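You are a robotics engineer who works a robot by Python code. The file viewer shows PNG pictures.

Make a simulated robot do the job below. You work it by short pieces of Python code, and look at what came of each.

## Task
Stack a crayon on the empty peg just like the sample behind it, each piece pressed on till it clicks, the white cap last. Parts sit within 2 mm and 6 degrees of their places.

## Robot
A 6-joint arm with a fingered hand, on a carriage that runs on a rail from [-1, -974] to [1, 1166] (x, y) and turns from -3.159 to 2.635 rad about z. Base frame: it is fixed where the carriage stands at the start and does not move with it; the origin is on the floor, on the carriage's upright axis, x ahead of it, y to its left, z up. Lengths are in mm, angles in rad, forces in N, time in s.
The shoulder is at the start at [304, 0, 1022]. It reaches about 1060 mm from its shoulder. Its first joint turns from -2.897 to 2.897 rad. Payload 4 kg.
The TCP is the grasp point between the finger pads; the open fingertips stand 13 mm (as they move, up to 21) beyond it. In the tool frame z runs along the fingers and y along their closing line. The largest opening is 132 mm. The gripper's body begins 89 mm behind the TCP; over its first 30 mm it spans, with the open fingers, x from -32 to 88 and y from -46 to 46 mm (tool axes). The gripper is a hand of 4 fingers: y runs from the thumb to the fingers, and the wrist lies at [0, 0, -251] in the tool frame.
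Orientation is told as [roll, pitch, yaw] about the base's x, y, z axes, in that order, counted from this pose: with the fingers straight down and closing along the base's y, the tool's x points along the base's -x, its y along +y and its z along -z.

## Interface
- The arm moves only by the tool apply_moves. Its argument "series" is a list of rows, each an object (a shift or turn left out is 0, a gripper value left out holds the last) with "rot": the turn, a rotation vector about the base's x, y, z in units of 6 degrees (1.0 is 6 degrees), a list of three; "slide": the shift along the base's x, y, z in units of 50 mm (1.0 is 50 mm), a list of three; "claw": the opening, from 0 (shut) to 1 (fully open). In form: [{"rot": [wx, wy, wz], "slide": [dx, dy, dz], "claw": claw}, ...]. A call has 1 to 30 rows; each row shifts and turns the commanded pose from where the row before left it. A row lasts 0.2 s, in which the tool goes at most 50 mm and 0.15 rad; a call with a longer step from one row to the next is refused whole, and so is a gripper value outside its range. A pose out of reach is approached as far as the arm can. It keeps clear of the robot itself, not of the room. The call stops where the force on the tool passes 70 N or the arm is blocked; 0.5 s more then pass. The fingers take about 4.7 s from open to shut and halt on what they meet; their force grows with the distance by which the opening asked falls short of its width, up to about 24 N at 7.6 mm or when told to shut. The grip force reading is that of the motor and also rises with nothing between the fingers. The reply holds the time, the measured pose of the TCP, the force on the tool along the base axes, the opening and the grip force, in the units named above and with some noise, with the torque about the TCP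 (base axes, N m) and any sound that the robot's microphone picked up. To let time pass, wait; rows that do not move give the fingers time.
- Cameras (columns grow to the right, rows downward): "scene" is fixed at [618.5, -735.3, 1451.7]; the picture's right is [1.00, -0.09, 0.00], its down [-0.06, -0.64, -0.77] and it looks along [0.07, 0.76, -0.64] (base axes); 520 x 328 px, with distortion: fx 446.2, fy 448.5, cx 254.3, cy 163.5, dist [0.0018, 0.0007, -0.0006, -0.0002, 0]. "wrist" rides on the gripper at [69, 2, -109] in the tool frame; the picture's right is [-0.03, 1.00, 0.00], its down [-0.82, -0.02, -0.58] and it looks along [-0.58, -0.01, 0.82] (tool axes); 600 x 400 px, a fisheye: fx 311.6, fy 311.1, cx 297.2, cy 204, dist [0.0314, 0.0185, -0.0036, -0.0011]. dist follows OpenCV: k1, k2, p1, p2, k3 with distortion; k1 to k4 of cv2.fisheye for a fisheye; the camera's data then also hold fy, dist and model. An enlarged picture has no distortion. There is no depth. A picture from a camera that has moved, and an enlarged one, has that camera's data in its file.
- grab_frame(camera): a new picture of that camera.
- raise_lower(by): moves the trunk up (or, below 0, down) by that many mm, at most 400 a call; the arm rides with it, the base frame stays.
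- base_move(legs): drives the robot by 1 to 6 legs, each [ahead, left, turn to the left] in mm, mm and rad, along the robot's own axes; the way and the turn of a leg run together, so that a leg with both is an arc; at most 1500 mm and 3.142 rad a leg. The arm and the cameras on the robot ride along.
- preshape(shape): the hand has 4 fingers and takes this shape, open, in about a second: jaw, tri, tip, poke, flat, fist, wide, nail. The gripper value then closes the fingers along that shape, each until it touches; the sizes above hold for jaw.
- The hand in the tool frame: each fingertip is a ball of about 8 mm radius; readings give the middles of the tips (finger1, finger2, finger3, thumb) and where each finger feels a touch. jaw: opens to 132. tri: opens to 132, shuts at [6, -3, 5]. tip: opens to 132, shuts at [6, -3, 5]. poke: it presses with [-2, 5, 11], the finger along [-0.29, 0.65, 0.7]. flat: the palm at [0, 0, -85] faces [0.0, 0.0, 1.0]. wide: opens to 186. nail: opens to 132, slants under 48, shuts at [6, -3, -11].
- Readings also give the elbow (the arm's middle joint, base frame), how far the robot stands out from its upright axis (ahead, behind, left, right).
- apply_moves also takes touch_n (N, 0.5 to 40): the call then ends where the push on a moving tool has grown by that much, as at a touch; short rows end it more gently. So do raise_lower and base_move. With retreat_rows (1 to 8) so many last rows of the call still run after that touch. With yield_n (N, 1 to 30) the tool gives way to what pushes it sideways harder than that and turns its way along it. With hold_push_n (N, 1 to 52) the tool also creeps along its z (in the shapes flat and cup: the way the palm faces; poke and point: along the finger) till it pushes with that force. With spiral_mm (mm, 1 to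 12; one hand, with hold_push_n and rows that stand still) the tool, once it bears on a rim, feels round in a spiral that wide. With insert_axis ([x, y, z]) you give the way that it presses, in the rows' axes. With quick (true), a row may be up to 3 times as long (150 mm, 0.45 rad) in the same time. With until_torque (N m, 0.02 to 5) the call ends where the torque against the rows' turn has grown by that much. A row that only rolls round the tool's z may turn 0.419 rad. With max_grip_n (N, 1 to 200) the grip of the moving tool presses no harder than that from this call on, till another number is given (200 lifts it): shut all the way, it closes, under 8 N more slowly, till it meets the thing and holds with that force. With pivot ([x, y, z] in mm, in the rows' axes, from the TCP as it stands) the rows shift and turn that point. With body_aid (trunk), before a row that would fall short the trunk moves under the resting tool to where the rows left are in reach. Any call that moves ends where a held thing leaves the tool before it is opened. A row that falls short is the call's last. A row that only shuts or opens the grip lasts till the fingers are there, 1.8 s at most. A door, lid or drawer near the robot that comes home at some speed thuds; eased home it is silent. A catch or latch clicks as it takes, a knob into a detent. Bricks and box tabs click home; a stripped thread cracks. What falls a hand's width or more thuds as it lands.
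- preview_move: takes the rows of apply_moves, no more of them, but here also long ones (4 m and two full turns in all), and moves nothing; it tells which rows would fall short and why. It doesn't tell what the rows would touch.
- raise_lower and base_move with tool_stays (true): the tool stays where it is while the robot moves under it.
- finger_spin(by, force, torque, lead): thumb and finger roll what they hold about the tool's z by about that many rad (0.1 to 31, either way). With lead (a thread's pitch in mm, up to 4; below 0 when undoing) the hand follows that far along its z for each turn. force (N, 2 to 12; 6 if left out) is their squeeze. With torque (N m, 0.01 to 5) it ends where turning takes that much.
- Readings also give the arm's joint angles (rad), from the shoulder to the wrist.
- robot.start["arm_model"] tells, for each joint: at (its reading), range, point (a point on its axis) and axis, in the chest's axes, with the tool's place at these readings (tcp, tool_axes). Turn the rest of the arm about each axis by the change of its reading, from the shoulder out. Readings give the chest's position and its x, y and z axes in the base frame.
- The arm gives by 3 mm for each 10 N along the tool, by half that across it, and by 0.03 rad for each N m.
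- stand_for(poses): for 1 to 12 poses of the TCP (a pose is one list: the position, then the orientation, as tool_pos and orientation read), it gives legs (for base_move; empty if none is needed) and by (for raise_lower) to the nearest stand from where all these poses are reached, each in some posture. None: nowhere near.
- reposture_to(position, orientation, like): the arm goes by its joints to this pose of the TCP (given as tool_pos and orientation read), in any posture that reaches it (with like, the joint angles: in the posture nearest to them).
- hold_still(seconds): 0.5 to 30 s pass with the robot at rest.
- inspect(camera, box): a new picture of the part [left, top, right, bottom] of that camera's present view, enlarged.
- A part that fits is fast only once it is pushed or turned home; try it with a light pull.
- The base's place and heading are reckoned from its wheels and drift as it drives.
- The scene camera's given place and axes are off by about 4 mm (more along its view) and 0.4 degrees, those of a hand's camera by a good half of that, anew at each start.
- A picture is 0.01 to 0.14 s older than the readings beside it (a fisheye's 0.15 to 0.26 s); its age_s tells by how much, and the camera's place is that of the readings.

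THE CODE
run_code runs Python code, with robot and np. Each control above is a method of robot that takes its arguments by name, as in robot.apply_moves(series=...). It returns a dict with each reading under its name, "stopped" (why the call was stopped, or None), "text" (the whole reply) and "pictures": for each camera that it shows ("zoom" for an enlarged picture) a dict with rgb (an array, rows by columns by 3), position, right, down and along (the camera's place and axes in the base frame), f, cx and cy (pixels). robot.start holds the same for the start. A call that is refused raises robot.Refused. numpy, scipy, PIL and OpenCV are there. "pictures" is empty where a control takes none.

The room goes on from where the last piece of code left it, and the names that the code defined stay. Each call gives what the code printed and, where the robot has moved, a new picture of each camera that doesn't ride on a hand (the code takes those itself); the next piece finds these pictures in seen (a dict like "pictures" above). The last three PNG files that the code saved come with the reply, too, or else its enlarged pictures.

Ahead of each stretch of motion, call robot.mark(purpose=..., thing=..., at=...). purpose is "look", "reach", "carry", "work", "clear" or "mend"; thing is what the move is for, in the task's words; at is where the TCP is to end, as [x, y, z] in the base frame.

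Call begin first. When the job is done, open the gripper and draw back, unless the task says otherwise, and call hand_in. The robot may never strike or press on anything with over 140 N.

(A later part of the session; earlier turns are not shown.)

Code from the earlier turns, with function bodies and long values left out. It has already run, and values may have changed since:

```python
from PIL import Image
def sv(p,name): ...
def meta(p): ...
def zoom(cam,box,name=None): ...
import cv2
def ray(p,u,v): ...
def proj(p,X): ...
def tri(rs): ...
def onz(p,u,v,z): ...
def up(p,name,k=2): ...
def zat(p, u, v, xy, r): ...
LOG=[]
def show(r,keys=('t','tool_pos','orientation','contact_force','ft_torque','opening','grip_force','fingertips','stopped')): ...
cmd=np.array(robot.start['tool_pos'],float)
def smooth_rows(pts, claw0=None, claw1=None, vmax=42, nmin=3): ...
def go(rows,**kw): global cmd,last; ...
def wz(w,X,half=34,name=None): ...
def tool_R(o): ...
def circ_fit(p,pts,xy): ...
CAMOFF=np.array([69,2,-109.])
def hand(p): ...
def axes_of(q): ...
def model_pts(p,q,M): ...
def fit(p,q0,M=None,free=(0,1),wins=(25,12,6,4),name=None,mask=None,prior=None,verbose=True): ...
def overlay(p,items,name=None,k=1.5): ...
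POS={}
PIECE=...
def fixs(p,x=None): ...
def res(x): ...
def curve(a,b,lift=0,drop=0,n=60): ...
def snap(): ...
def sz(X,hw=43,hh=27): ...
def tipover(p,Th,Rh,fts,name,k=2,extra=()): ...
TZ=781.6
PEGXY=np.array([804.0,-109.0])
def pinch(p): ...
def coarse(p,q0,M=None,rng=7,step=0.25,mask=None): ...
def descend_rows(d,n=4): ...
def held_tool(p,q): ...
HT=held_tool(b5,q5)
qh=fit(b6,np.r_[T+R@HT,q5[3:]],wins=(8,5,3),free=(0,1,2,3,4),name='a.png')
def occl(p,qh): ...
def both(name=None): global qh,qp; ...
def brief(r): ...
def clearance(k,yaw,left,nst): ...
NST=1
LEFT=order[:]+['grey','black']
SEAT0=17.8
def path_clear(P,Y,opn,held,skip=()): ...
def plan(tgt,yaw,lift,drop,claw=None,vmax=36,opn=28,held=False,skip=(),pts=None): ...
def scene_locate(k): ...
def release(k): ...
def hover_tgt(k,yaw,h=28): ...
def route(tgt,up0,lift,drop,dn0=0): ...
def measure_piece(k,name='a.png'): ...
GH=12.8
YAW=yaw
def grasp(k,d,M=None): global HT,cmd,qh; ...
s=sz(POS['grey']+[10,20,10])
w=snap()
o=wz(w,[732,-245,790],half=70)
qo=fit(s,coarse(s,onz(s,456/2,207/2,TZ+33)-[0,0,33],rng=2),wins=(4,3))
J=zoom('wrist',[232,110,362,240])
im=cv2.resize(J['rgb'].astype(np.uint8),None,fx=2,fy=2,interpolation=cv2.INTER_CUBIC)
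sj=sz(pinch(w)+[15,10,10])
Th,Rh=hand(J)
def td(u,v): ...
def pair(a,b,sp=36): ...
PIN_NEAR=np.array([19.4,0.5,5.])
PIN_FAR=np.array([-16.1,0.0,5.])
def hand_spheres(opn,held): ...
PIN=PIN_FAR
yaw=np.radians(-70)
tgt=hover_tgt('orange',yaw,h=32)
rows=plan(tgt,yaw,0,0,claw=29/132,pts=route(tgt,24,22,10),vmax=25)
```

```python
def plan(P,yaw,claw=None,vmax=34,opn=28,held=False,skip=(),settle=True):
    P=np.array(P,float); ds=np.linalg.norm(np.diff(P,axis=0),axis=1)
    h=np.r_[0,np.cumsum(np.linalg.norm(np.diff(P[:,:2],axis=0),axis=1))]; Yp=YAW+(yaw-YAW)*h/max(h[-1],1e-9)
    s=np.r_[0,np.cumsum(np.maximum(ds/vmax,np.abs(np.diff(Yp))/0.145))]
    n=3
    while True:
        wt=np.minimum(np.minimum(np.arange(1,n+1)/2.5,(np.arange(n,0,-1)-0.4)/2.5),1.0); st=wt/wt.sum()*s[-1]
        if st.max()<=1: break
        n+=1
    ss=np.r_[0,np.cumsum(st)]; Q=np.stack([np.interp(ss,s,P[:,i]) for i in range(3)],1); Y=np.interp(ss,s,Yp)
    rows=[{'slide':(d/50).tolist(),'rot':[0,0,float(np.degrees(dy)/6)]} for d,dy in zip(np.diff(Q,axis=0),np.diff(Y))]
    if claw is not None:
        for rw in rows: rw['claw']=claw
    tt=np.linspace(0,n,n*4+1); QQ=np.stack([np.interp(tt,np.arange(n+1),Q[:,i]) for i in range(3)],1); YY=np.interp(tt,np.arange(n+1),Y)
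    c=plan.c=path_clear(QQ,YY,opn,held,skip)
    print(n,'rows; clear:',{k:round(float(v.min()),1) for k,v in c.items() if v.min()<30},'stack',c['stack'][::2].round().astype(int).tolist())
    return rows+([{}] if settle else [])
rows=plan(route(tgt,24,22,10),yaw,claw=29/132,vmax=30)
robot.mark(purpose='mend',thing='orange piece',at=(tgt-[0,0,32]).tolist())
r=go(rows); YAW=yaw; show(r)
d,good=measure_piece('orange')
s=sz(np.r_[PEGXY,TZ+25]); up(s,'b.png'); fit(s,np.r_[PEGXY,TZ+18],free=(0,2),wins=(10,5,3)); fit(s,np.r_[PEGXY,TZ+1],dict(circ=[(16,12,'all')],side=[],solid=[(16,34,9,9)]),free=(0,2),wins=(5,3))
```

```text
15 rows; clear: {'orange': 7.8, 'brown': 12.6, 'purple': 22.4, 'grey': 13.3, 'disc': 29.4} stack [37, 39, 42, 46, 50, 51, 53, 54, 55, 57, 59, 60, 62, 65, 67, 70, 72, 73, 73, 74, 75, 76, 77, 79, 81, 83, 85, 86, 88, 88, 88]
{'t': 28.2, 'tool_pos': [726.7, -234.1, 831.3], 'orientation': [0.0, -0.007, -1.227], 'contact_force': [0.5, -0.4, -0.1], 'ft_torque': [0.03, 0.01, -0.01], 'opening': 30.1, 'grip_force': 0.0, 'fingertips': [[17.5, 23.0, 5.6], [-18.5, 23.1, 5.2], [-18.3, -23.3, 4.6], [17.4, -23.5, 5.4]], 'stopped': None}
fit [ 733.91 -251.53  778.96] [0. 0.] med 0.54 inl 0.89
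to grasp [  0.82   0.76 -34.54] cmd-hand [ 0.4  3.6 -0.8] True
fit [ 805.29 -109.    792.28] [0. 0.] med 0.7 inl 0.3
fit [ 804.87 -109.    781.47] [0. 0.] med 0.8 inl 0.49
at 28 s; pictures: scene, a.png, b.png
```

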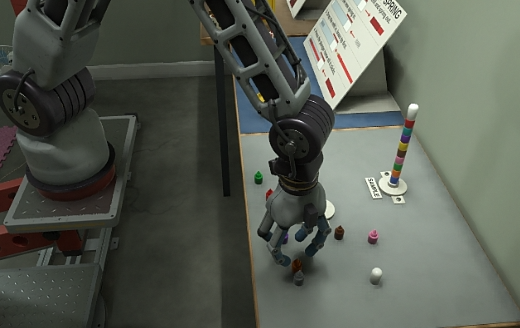

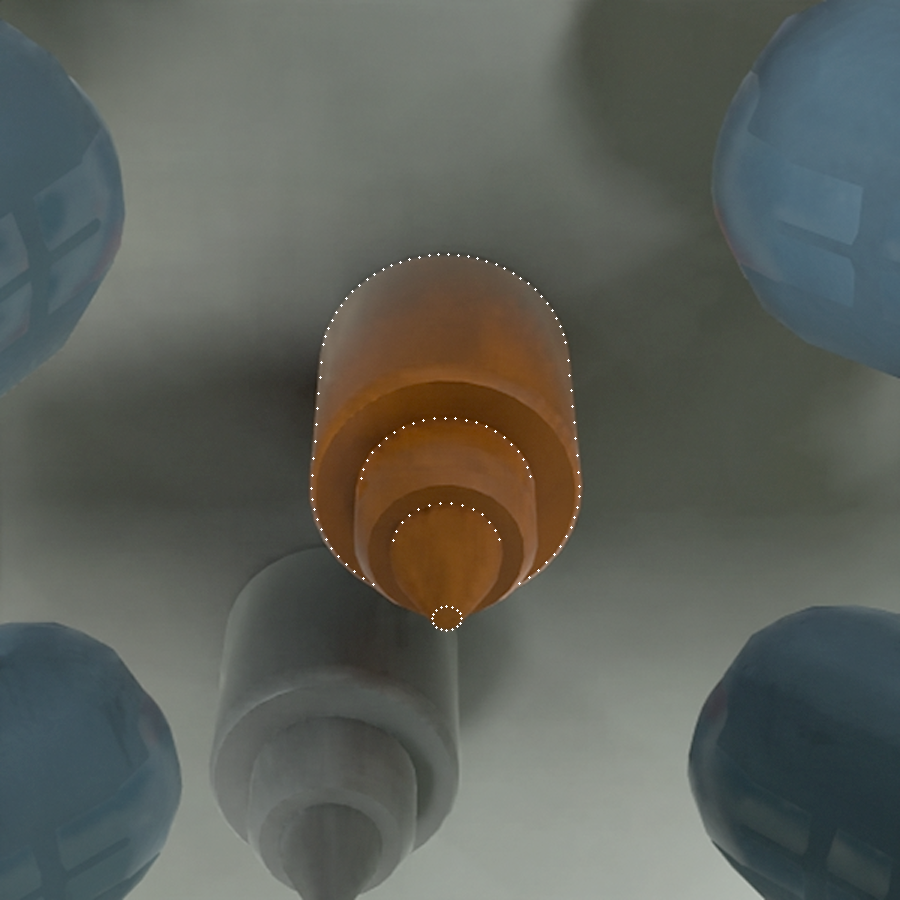

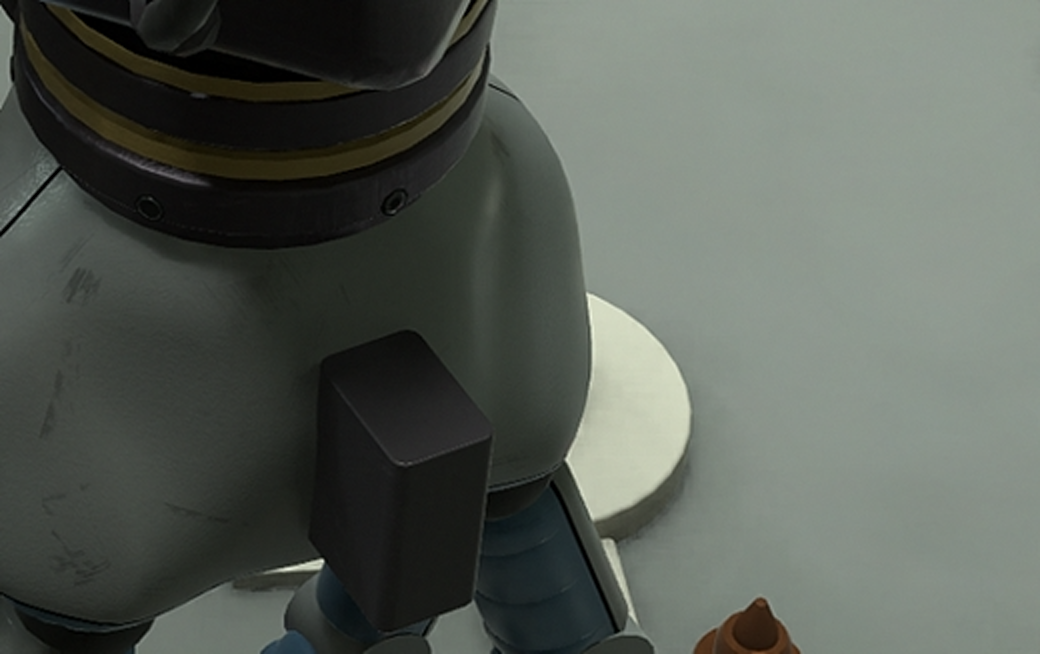

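```python
def descend_rows(d):
    fl=[0.65,0.35,0,0,0]; fz=[0.3,0.3,0.25,0.11,0.04]
    return [{'slide':[d[0]*a/50,d[1]*a/50,d[2]*b/50]} for a,b in zip(fl,fz)]+[{}]
def down_to(k,d,M=None,purpose='reach'):
    nm=k+(' cap' if k=='white' else ' piece')
    robot.mark(purpose=purpose,thing=nm,at=(cmd+d).tolist())
    r=go(descend_rows(d),touch_n=3); brief(r); touched=r['stopped'] is not None
    w=snap(); b=wz(w,pinch(w)+[0,0,4],half=60)
    q=fit(b,coarse(b,pinch(w)-[0,0,GH],M,rng=5),M,wins=(8,5,3),free=(0,1,2),name='a.png'); e=q[:3]+[0,0,GH]-pinch(w); print('residual',e.round(2),'tool',held_tool(b,q).round(2))
    return e,touched,fit.q[1]>0.6
e,touched,good=down_to('orange',d+[0,0.3,0.7],purpose='mend')
s=sz(POS['orange']+[0,0,20]); up(s,'b.png')
```

```text
{'t': 30.1, 'tool_pos': [728.8, -234.2, 796.7], 'contact_force': [-0.9, -0.5, -0.6], 'opening': 30.1, 'grip_force': 0.1}
fit [ 733.81 -250.62  779.62] [0. 0.] med 0.53 inl 0.86
residual [-0.01 -0.46 -0.08] tool [-16.44  -0.16  17.88]
at 30 s; pictures: scene, a.png, b.png
```

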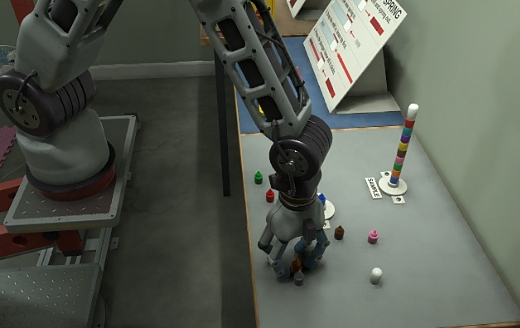

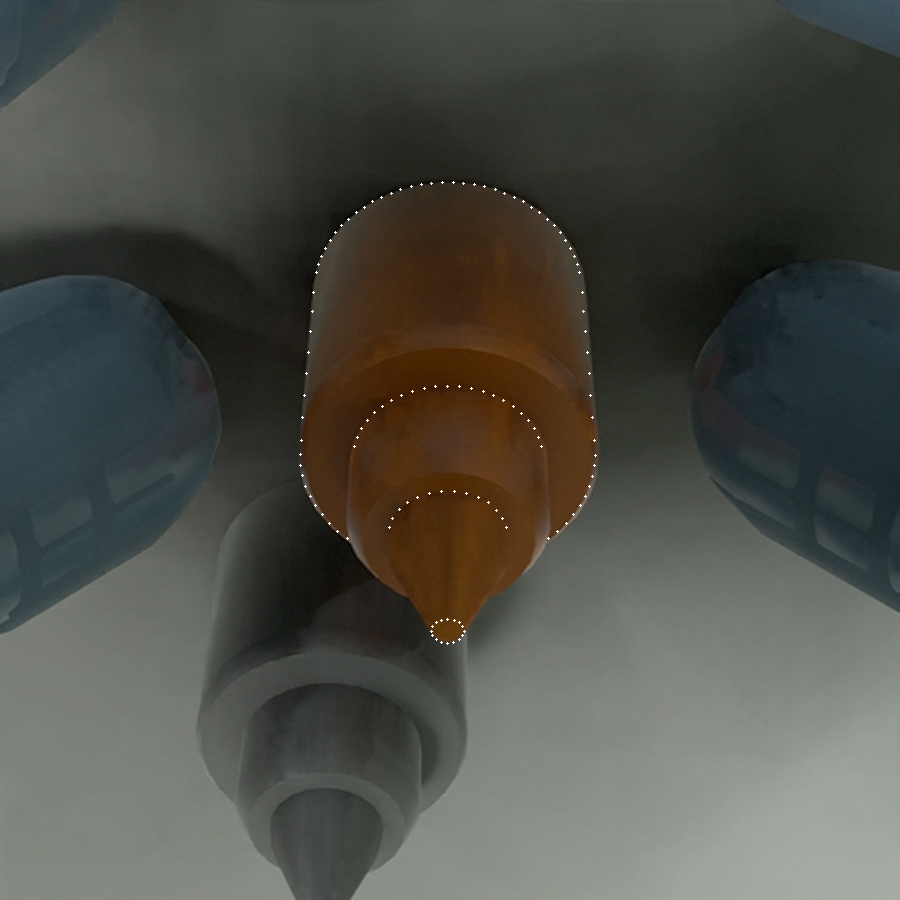

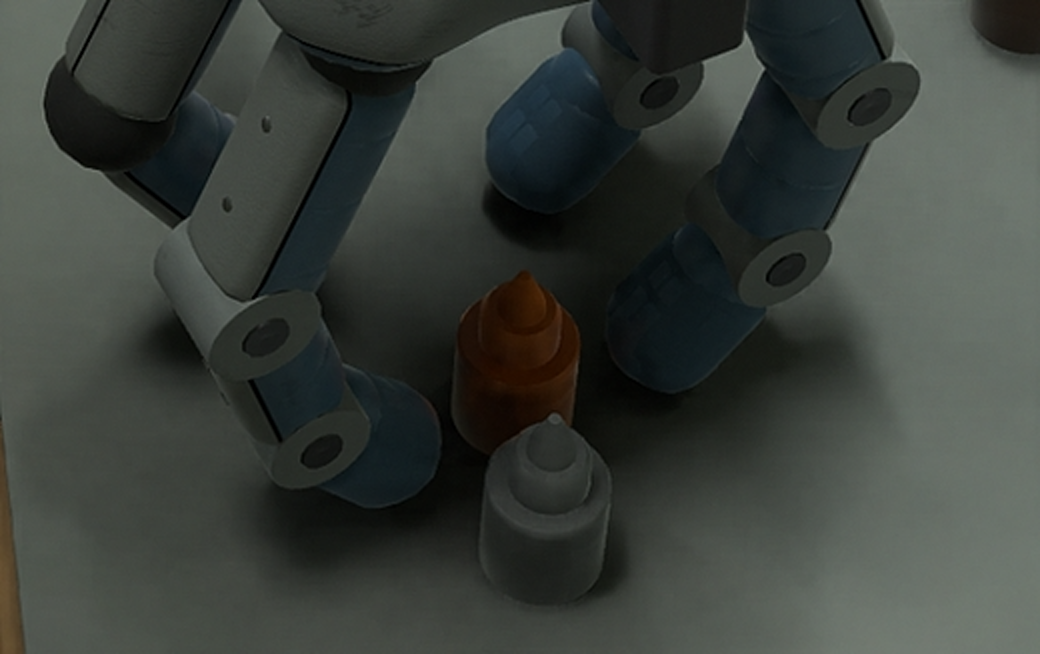

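```python
def held_fit(M=None,name='a.png',init=None):
    global HT,qh,wcur
    w=wcur=snap(); b=wz(w,pinch(w)+[0,0,4],half=60); T,R=hand(w)
    if init is None: q=fit(b,coarse(b,pinch(w)-[0,0,GH-0.7],M,rng=4),M,wins=(8,5,3),free=(0,1,2),verbose=False)
    else: q=np.r_[T+R@HT,0,0]
    qh=fit(b,q,M,wins=(16,10,5,3),free=(0,1,2,3,4),name=name)
    HT=held_tool(b,qh); print('held',HT.round(2))
    return fit.q[1]>0.6 and np.abs(np.degrees(qh[3:])).max()<4
def close(f,e=None,M=None):
    global cmd
    r=go([{'claw':0.0}] if e is None else [{'slide':(np.array(e)/50).tolist(),'claw':0.0},{'claw':0.0}],max_grip_n=f); brief(r); print(r['fingertips'],r.get('touch'))
    ok=held_fit(M); cmd=(np.array(r['tool_pos'])+hand(wcur)[0]-[0,0.0,0.5])/2
    return ok and r['stopped'] is None and r.get('touch') is not None
print(close(7.5))
```

```text
{'t': 32.2, 'tool_pos': [728.7, -234.2, 796.6], 'contact_force': [0.9, 0.2, 0.2], 'mean force': [0.14, -0.09, 0.54], 'opening': 6.2, 'grip_force': 3.3}
[[17.7, 5.8, 3.6], [-17.4, 14.3, 5.6], [-17.9, -14.6, 5.0], [17.7, -6.4, 4.6]] [None, [-15.6, 8.7, 4.5], [-16.7, -9.6, 5.2], None]
fit [ 732.95 -249.36  782.24] [-0.8 -1. ] med 0.48 inl 0.91
held [-14.9   -0.48  15.14]
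True
at 32 s; pictures: scene, a.png
```

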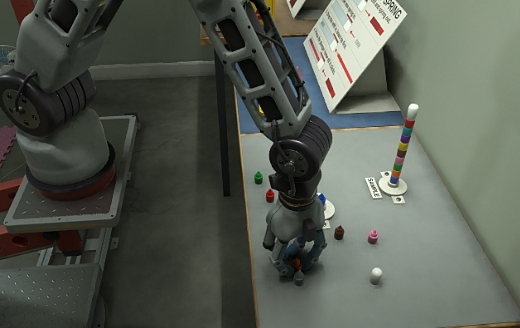

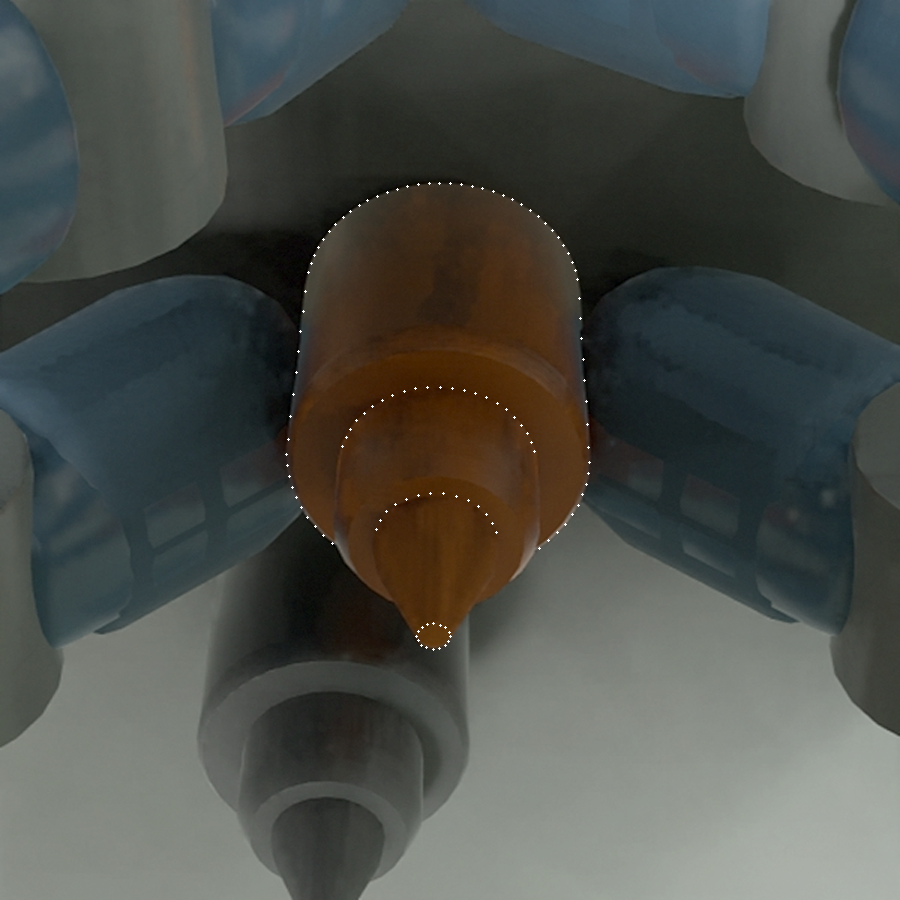

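```python
print(close(12))
```

```text
{'t': 32.6, 'tool_pos': [728.8, -234.2, 796.6], 'contact_force': [0.6, 0.1, -0.6], 'mean force': [-0.06, -0.07, -0.41], 'opening': 5.8, 'grip_force': 2.7}
[[17.7, 5.8, 3.6], [-17.4, 14.3, 5.6], [-17.9, -14.6, 5.0], [17.7, -6.4, 4.6]] [None, [-16.5, 8.4, 5.0], [-16.2, -9.1, 5.4], None]
fit [ 732.85 -249.49  781.99] [-1.6  0.8] med 0.49 inl 0.94
held [-14.97  -0.63  15.5 ]
True
at 33 s; pictures: scene, a.png
```

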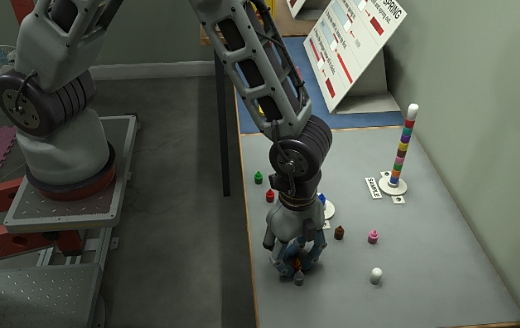

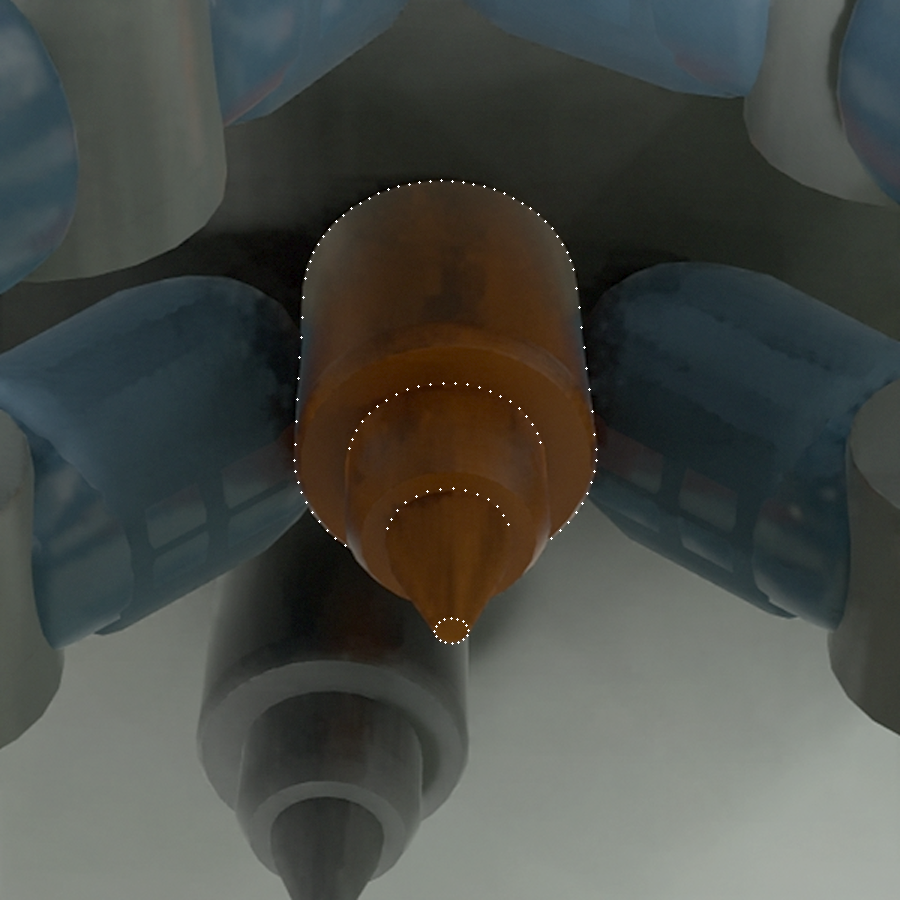

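```python
r=go([{},{},{},{}]); brief(r); print(r['fingertips'],r.get('touch')); held_fit(init=1)
s=sz(POS['orange']+[0,0,20]); up(s,'b.png')
```

```text
{'t': 33.5, 'tool_pos': [728.8, -234.2, 796.7], 'contact_force': [0.7, -0.6, -0.6], 'mean force': [-0.29, 0.28, -0.22], 'opening': 5.8, 'grip_force': 3.4}
[[17.7, 5.8, 3.6], [-17.4, 14.3, 5.6], [-17.9, -14.6, 5.0], [17.7, -6.4, 4.6]] [None, [-16.3, 8.0, 4.9], [-17.0, -9.7, 4.9], None]
fit [ 732.83 -249.51  781.97] [-1.6  0.8] med 0.47 inl 0.96
held [-14.98  -0.65  15.52]
at 34 s; pictures: scene, a.png, b.png
```

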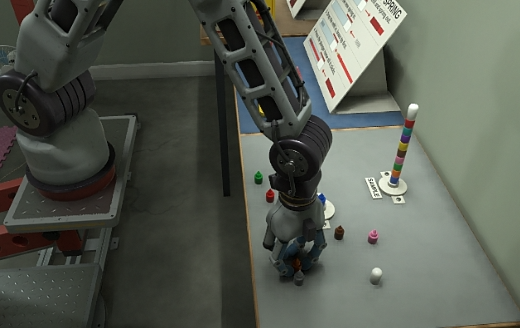

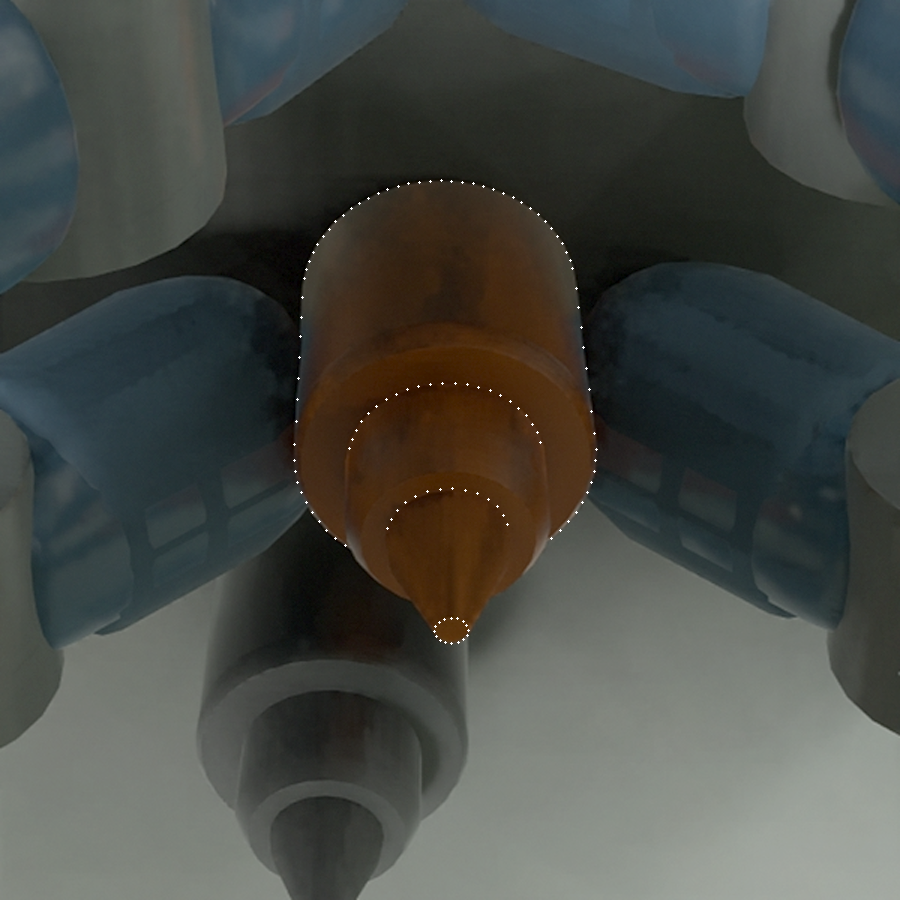

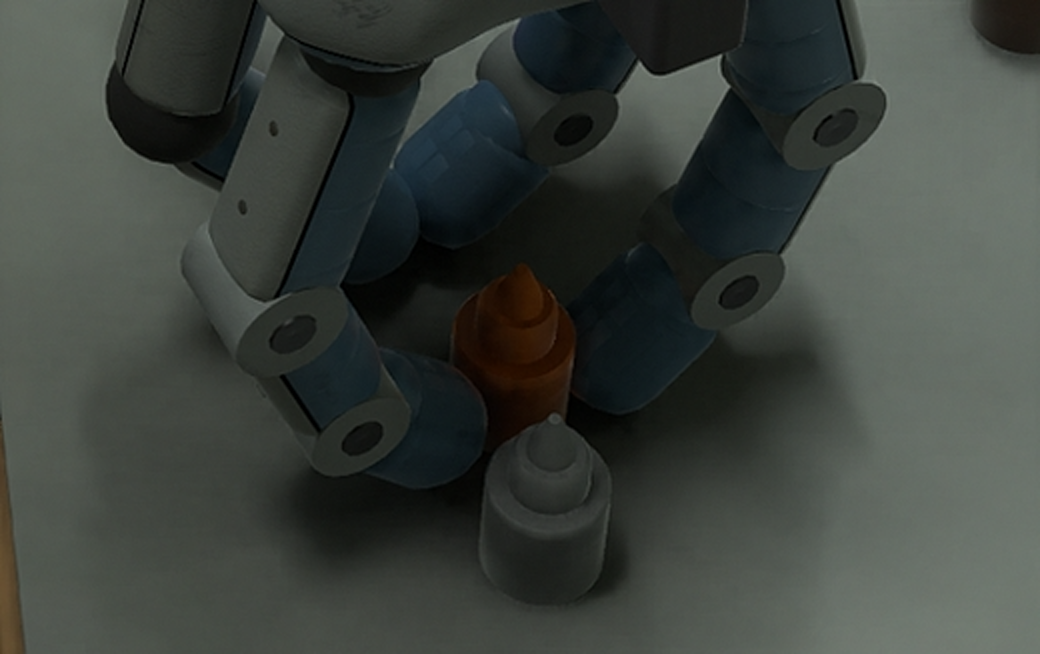

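```python
def level(rows):
    global YAW
    z=tool_R(last['orientation'])[:,2]; rv=np.cross(z,[0,0,-1.])
    if np.linalg.norm(rv)>0.0025:
        for rw in rows[:2]: rw['rot']=(np.array(rw.get('rot',[0,0,0]))+np.degrees(rv)/6/2).tolist()
    return rows
def occl(p,qh,top=17):
    T,R=hand(p); o=p['position']
    sph=[(qh[:3]+[0,0,z],9.6) for z in np.arange(2,top+1,3)]
    for x in (19.7,-16.3):
        y0=14 if abs(x-PIN[0])<5 else 5.5
        sph+=[(T+R@np.array([x,s*(y0+y)+0.5,z]),rr) for s in (1,-1) for y,z,rr in ((1,5,10),(6,-1,10.5),(11,-7,11),(17,-14,11),(23,-26,11))]
    def m(X,U):
        d=X-o; d=d/np.linalg.norm(d,axis=-1,keepdims=True); ok=np.ones(X.shape[:-1],bool)
        for c,rr in sph: ok&=np.linalg.norm(np.cross(d,c-o),axis=-1)>rr
        return ok
    return m
TOP=dict(circ=[(0.0,9.0,'near'),(17.6,9.0,'far'),(17.6,9.0,'near'),(18,5.8,'near'),(25,3.5,'near')],side=[(1,17,9.0)],solid=[])
def seat_z(): return TZ+SEAT0+18*NST
def carry(k,yaw,up0=22,lift=40,drop=25,gap=23):
    global YAW
    nm=k+(' cap' if k=='white' else ' piece'); YAW=last['orientation'][2]
    tgt=np.r_[PEGXY,seat_z()+gap]-tool_R([0,0,yaw])@HT+[0.2,0.0,-1.0]
    rows=level(plan(route(tgt,up0,lift,drop),yaw,opn=12,held=True,skip=(k,)))
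    assert plan.c['stack'].min()>2.5, 'stack'
    robot.mark(purpose='carry',thing=nm,at=(tgt-[0,0,gap]).tolist())
    r=go(rows); YAW=yaw; show(r); print(r.get('touch'))
def measure_stack(M=None):
    global qs
    ok=held_fit(M,init=1,name=None); w=wcur
    X=np.r_[PEGXY,seat_z()-18]
    p=wz(w,X+[0,0,24],half=62); mk=occl(p,qh)
    q=coarse(p,X,TOP,rng=5,mask=mk); q2=fit(p,q,TOP,wins=(6,4,3),free=(0,1),mask=mk); qs=fit(p,q2,TOP,wins=(6,4,3),free=(0,1,2),mask=mk)
    overlay(p,[(qh,M or PIECE),(qs,TOP)],'a.png')
    d=qs[:3]+[0,0,18]-qh[:3]; print('to seat',d.round(2),' fixed z:',(q2[:3]+[0,0,18]-qh[:3]).round(2))
    s=sz(X+[0,0,32]); sh=X-qs[:3]; overlay(s,[(np.r_[qh[:3]+sh,qh[3:]],M or PIECE),(X,PIECE)],'b.png',k=2)
    return d
LEFT.remove('orange')
carry('orange',0.0,up0=30,lift=35)
d=measure_stack()
```

```text
12 rows; clear: {'purple': 16.7, 'grey': 4.6, 'stack': 3.5} stack [83, 85, 86, 89, 93, 89, 85, 80, 76, 71, 67, 63, 59, 54, 47, 41, 34, 28, 23, 19, 16, 12, 9, 6, 4]
{'t': 36.4, 'tool_pos': [790.1, -107.6, 854.0], 'orientation': [0.0, 0.008, 0.002], 'contact_force': [-0.3, -0.7, -0.7], 'ft_torque': [0.01, 0.02, 0.0], 'opening': 5.8, 'grip_force': 2.9, 'fingertips': [[17.7, 5.8, 3.6], [-17.4, 14.3, 5.6], [-17.9, -14.6, 5.0], [17.7, -6.4, 4.6]], 'stopped': None}
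[None, [-17.0, 7.8, 5.3], [-17.0, -8.9, 5.5], None]
fit [ 805.55 -108.46  840.48] [-1.4 -0.1] med 0.44 inl 0.92
held [-15.3   -0.7   16.08]
fit [ 805.29 -110.08  799.4 ] [0. 0.] med 0.47 inl 0.41
fit [ 805.5  -110.08  799.02] [0. 0.] med 0.52 inl 0.42
to seat [ -0.05  -1.62 -23.47]  fixed z: [ -0.25  -1.62 -23.08]
at 36 s; pictures: scene, a.png, b.png
```

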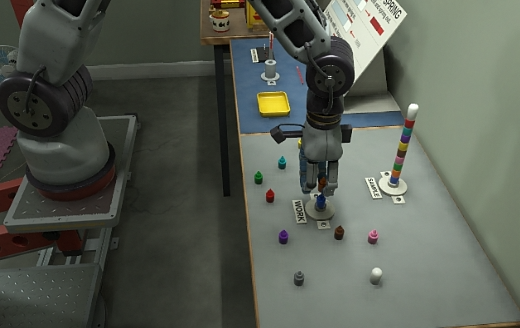

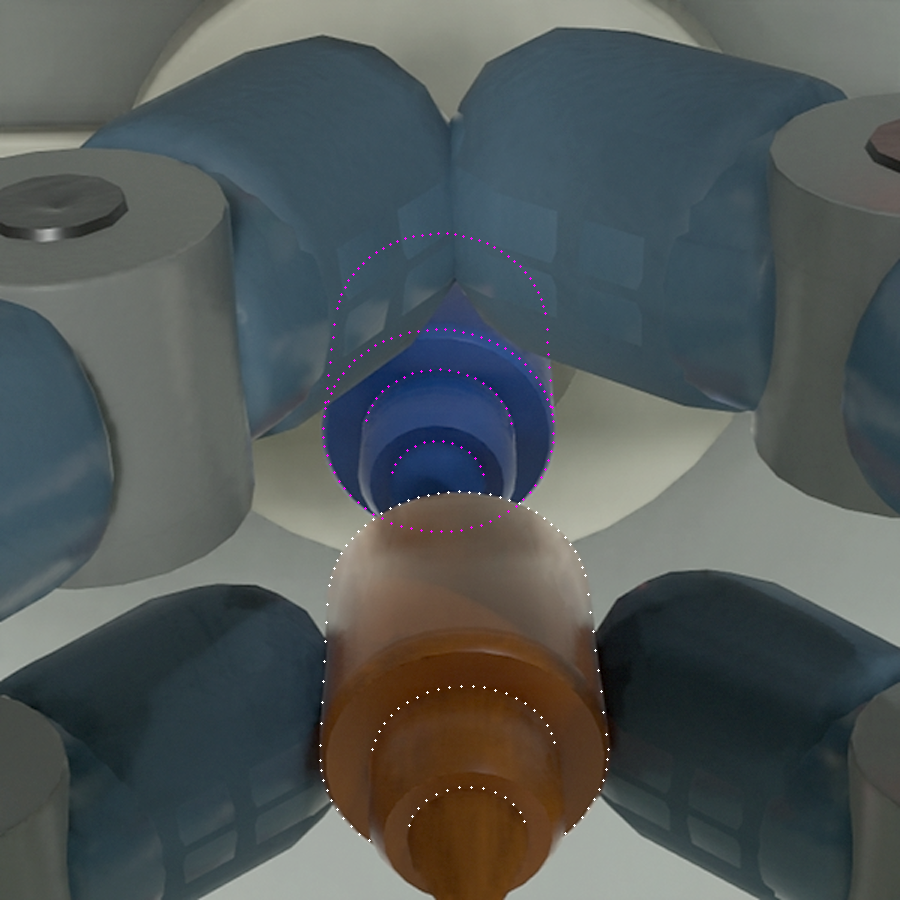

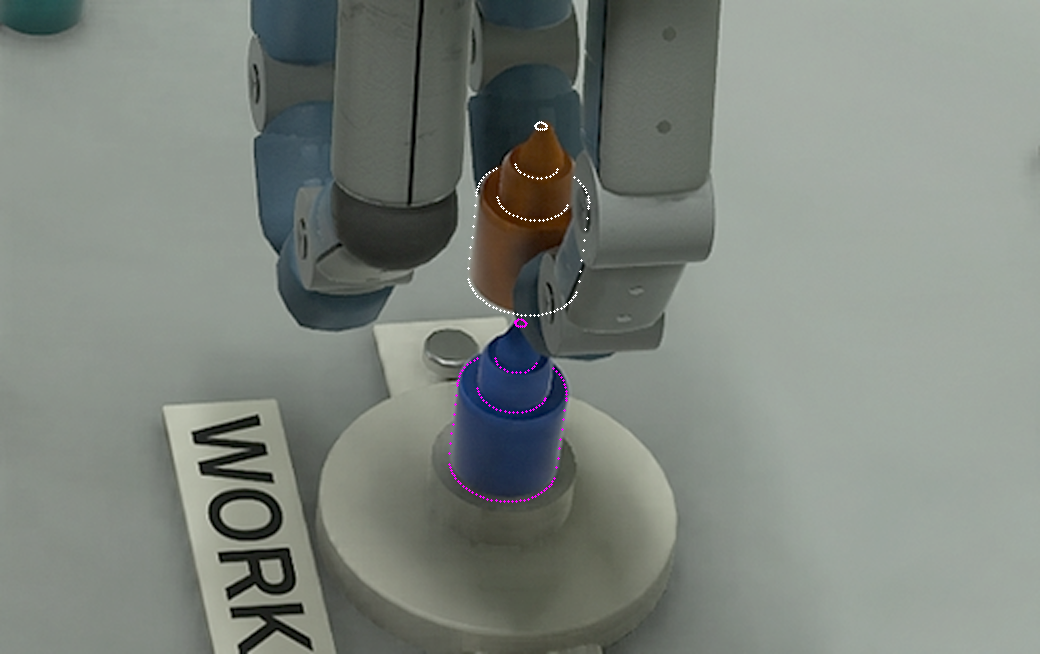

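```python
def set_on(k,d,extra=1.0,tn=3,**kw):
    nm=k+(' cap' if k=='white' else ' piece')
    robot.mark(purpose='carry',thing=nm,at=(cmd+d).tolist())
    a=-d[2]-8
    rows=[{'slide':[d[0]/50,d[1]/50,-0.3*a/50]},{'slide':[0,0,-0.35*a/50]},{'slide':[0,0,-0.35*a/50]}]+[{'slide':[0,0,-(8+extra)/4/50]}]*4
    r=go(rows,touch_n=tn,**kw); brief(r); print(r.get('touch')); return r
r=set_on('orange',np.array([-0.15,-1.6,-23.3]))
d=measure_stack()
```

```text
{'t': 38.4, 'tool_pos': [791.5, -109.5, 832.2], 'contact_force': [1.0, -0.9, 1.9], 'opening': 5.8, 'grip_force': 3.3}
[None, [-16.2, 7.8, 5.1], [-16.4, -8.9, 5.1], None]
fit [ 804.87 -109.27  817.56] [-1.   0.5] med 0.44 inl 0.9
held [-14.66  -0.49  14.57]
fit [ 804.25 -109.02  799.4 ] [0. 0.] med 0.48 inl 0.3
fit [ 803.43 -109.01  801.02] [0. 0.] med 0.08 inl 0.29
to seat [-1.43  0.26  1.46]  fixed z: [-0.62  0.25 -0.16]
at 38 s; pictures: scene, a.png, b.png
```

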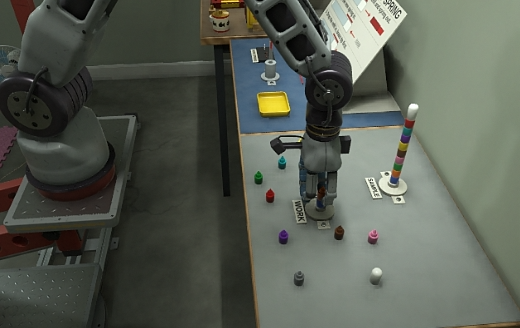

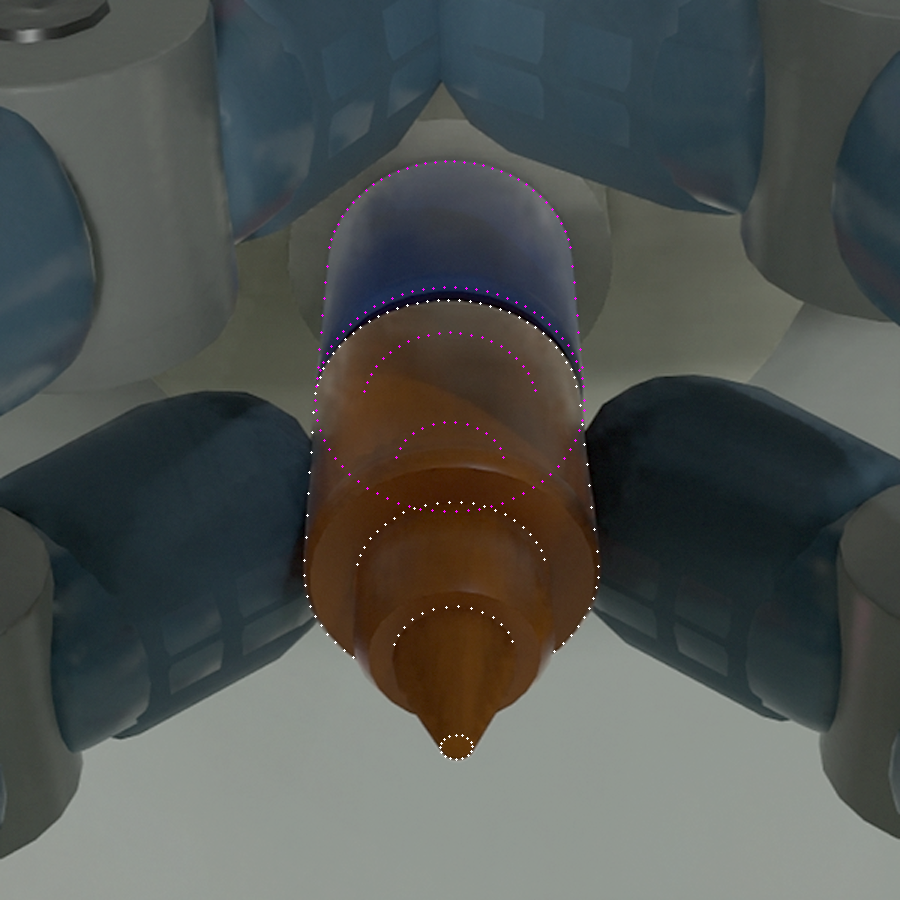

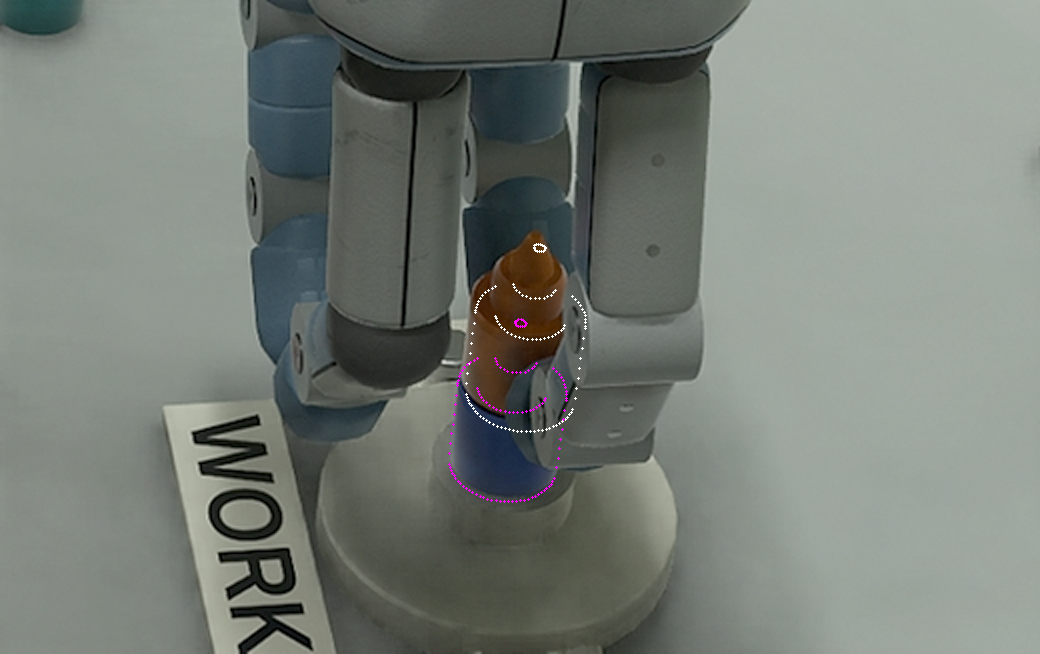

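```python
robot.mark(purpose='work',thing='orange piece',at=(cmd-[0,0,3]).tolist())
r=go([{'claw':0.0}]+[{'slide':[0,0,-1/50],'claw':0.0}]*3+[{},{}],touch_n=9,max_grip_n=200); brief(r); print(r['fingertips'],r.get('touch'))
d=measure_stack()
```

```text
{'t': 39.8, 'tool_pos': [790.2, -108.9, 828.3], 'contact_force': [1.6, 0.7, 2.6], 'mean force': [1.38, 0.12, 2.26], 'opening': 5.7, 'grip_force': 2.5}
[[17.7, 5.8, 3.6], [-17.2, 12.3, 5.2], [-17.9, -14.6, 5.0], [17.7, -6.4, 4.6]] [None, [-16.3, 6.7, 4.4], [-16.6, -8.9, 4.7], None]
fit [ 804.64 -110.53  817.89] [-0.4 -0.4] med 0.53 inl 0.92
held [-14.03  -0.65  11.17]
fit [ 804.72 -110.37  799.4 ] [0. 0.] med 0.09 inl 0.3
fit [ 804.13 -110.35  800.56] [0. 0.] med 0.03 inl 0.29
to seat [-0.51  0.17  0.66]  fixed z: [ 0.08  0.16 -0.49]
at 40 s; pictures: scene, a.png, b.png
```

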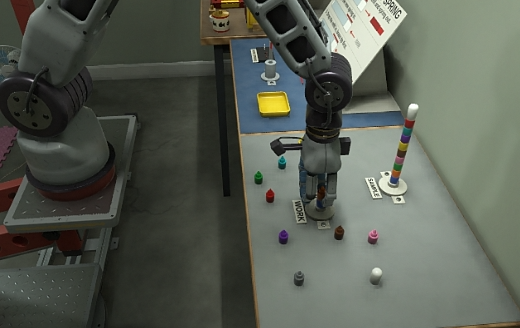

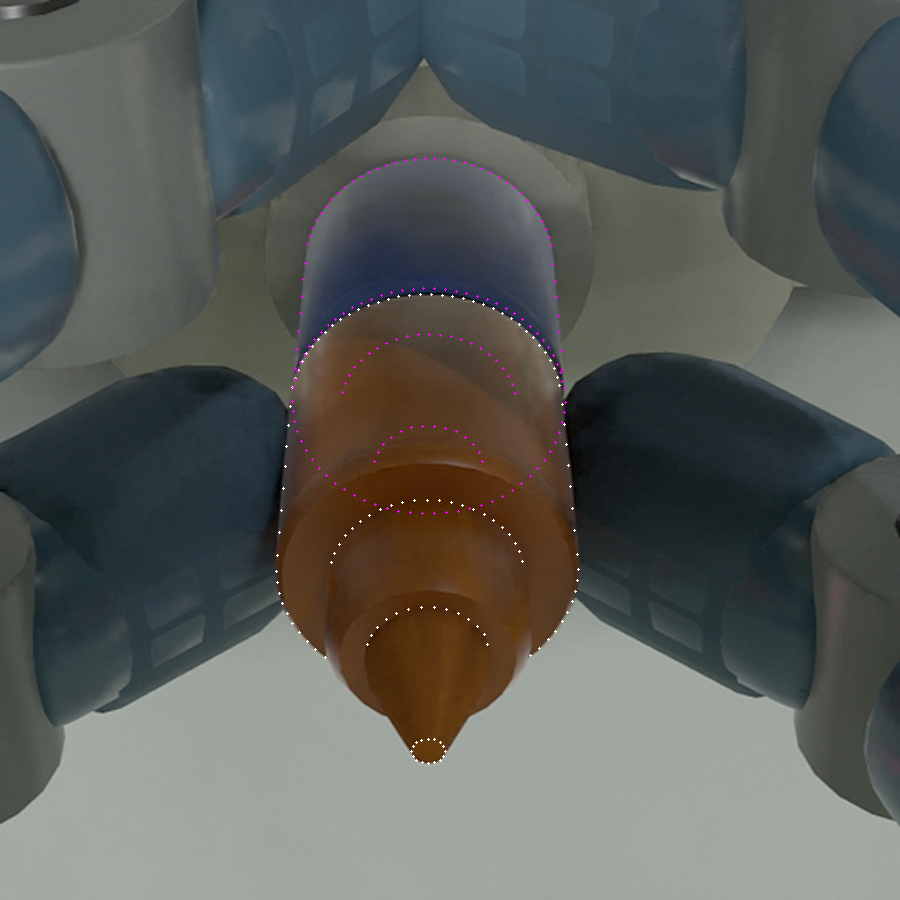

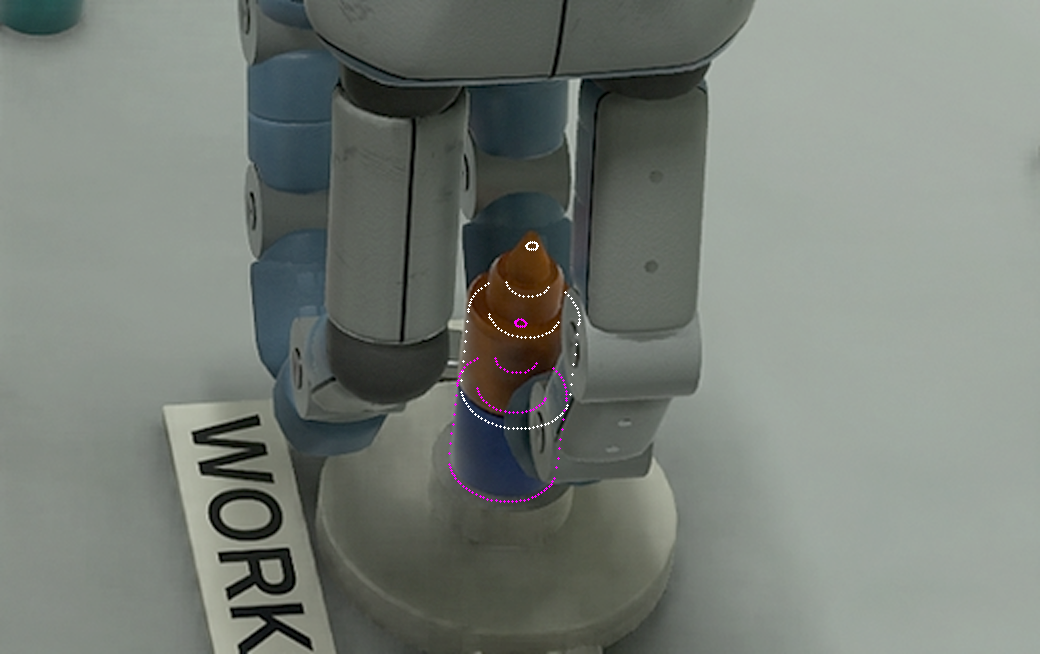

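```python
dd=np.array([33.8,-1.6,5.0])
robot.mark(purpose='mend',thing='orange piece',at=(cmd+dd).tolist())
rows=[{'claw':28/132}]+[{'slide':(dd*f/50).tolist(),'rot':[0,-np.degrees(0.008)/6*f,0]} for f in (0.2,0.4,0.3,0.1)]+[{}]
r=go(rows[:1]); brief(r); print(r['fingertips'])
assert r['opening']>25
r=go(rows[1:]); show(r)
PIN=PIN_NEAR; GH0=GH; GH=12; held_fit(); GH=GH0
```

```text
{'t': 40.8, 'tool_pos': [790.0, -110.4, 827.4], 'contact_force': [0.5, 0.1, 1.2], 'mean force': [0.34, 0.07, 0.68], 'opening': 27.4, 'grip_force': 0.1}
[[18.2, 22.1, 5.3], [-18.8, 22.2, 5.4], [-17.9, -22.3, 5.9], [18.2, -21.8, 5.3]]
{'t': 42.0, 'tool_pos': [824.1, -110.8, 831.1], 'orientation': [-0.001, -0.003, 0.0], 'contact_force': [-1.3, -0.5, -0.9], 'ft_torque': [0.01, 0.04, 0.01], 'opening': 27.4, 'grip_force': 0.1, 'fingertips': [[18.2, 22.1, 5.3], [-18.8, 22.2, 5.4], [-17.9, -22.3, 5.9], [18.2, -21.8, 5.3]], 'stopped': None}
fit [ 804.25 -109.87  818.45] [ 0.1 -0.3] med 0.49 inl 0.91
held [19.69  0.63 14.82]
at 42 s; pictures: scene, a.png
```

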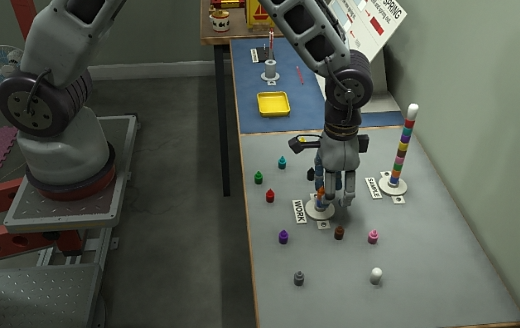

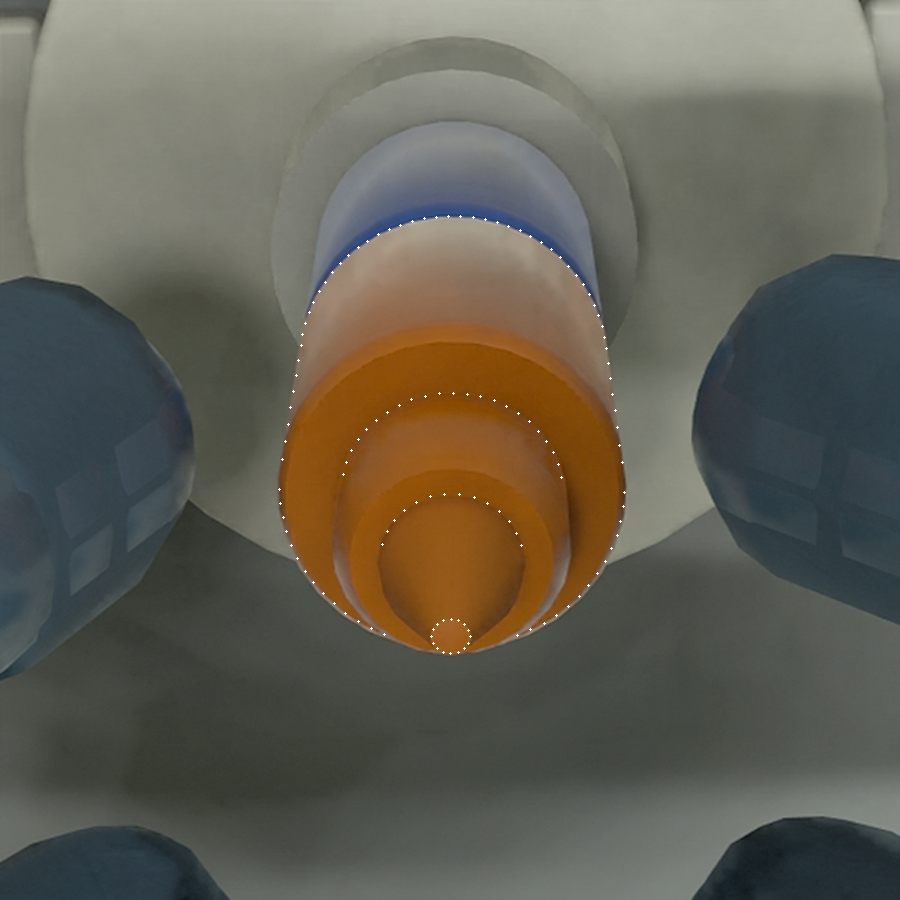

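```python
robot.mark(purpose='work',thing='orange piece',at=(cmd-[0,0,3]).tolist())
r=go([{'claw':0.0}],max_grip_n=15); brief(r); print(r['fingertips'],r.get('touch')); held_fit(init=1)
```

```text
{'t': 43.9, 'tool_pos': [824.4, -110.4, 831.1], 'contact_force': [0.9, 1.3, 0.4], 'mean force': [0.23, 0.39, 0.02], 'opening': 9.3, 'grip_force': 6.8}
[[18.2, 14.6, 5.3], [-18.0, 6.5, 4.7], [-18.4, -3.5, 4.7], [18.0, -14.4, 4.7]] [[19.9, 9.3, 4.8], None, None, [18.5, -9.1, 4.5]]
fit [ 804.51 -110.21  818.49] [ 0.1 -1.9] med 0.46 inl 0.88
held [19.71 -0.22 14.72]
at 44 s; pictures: scene, a.png
```

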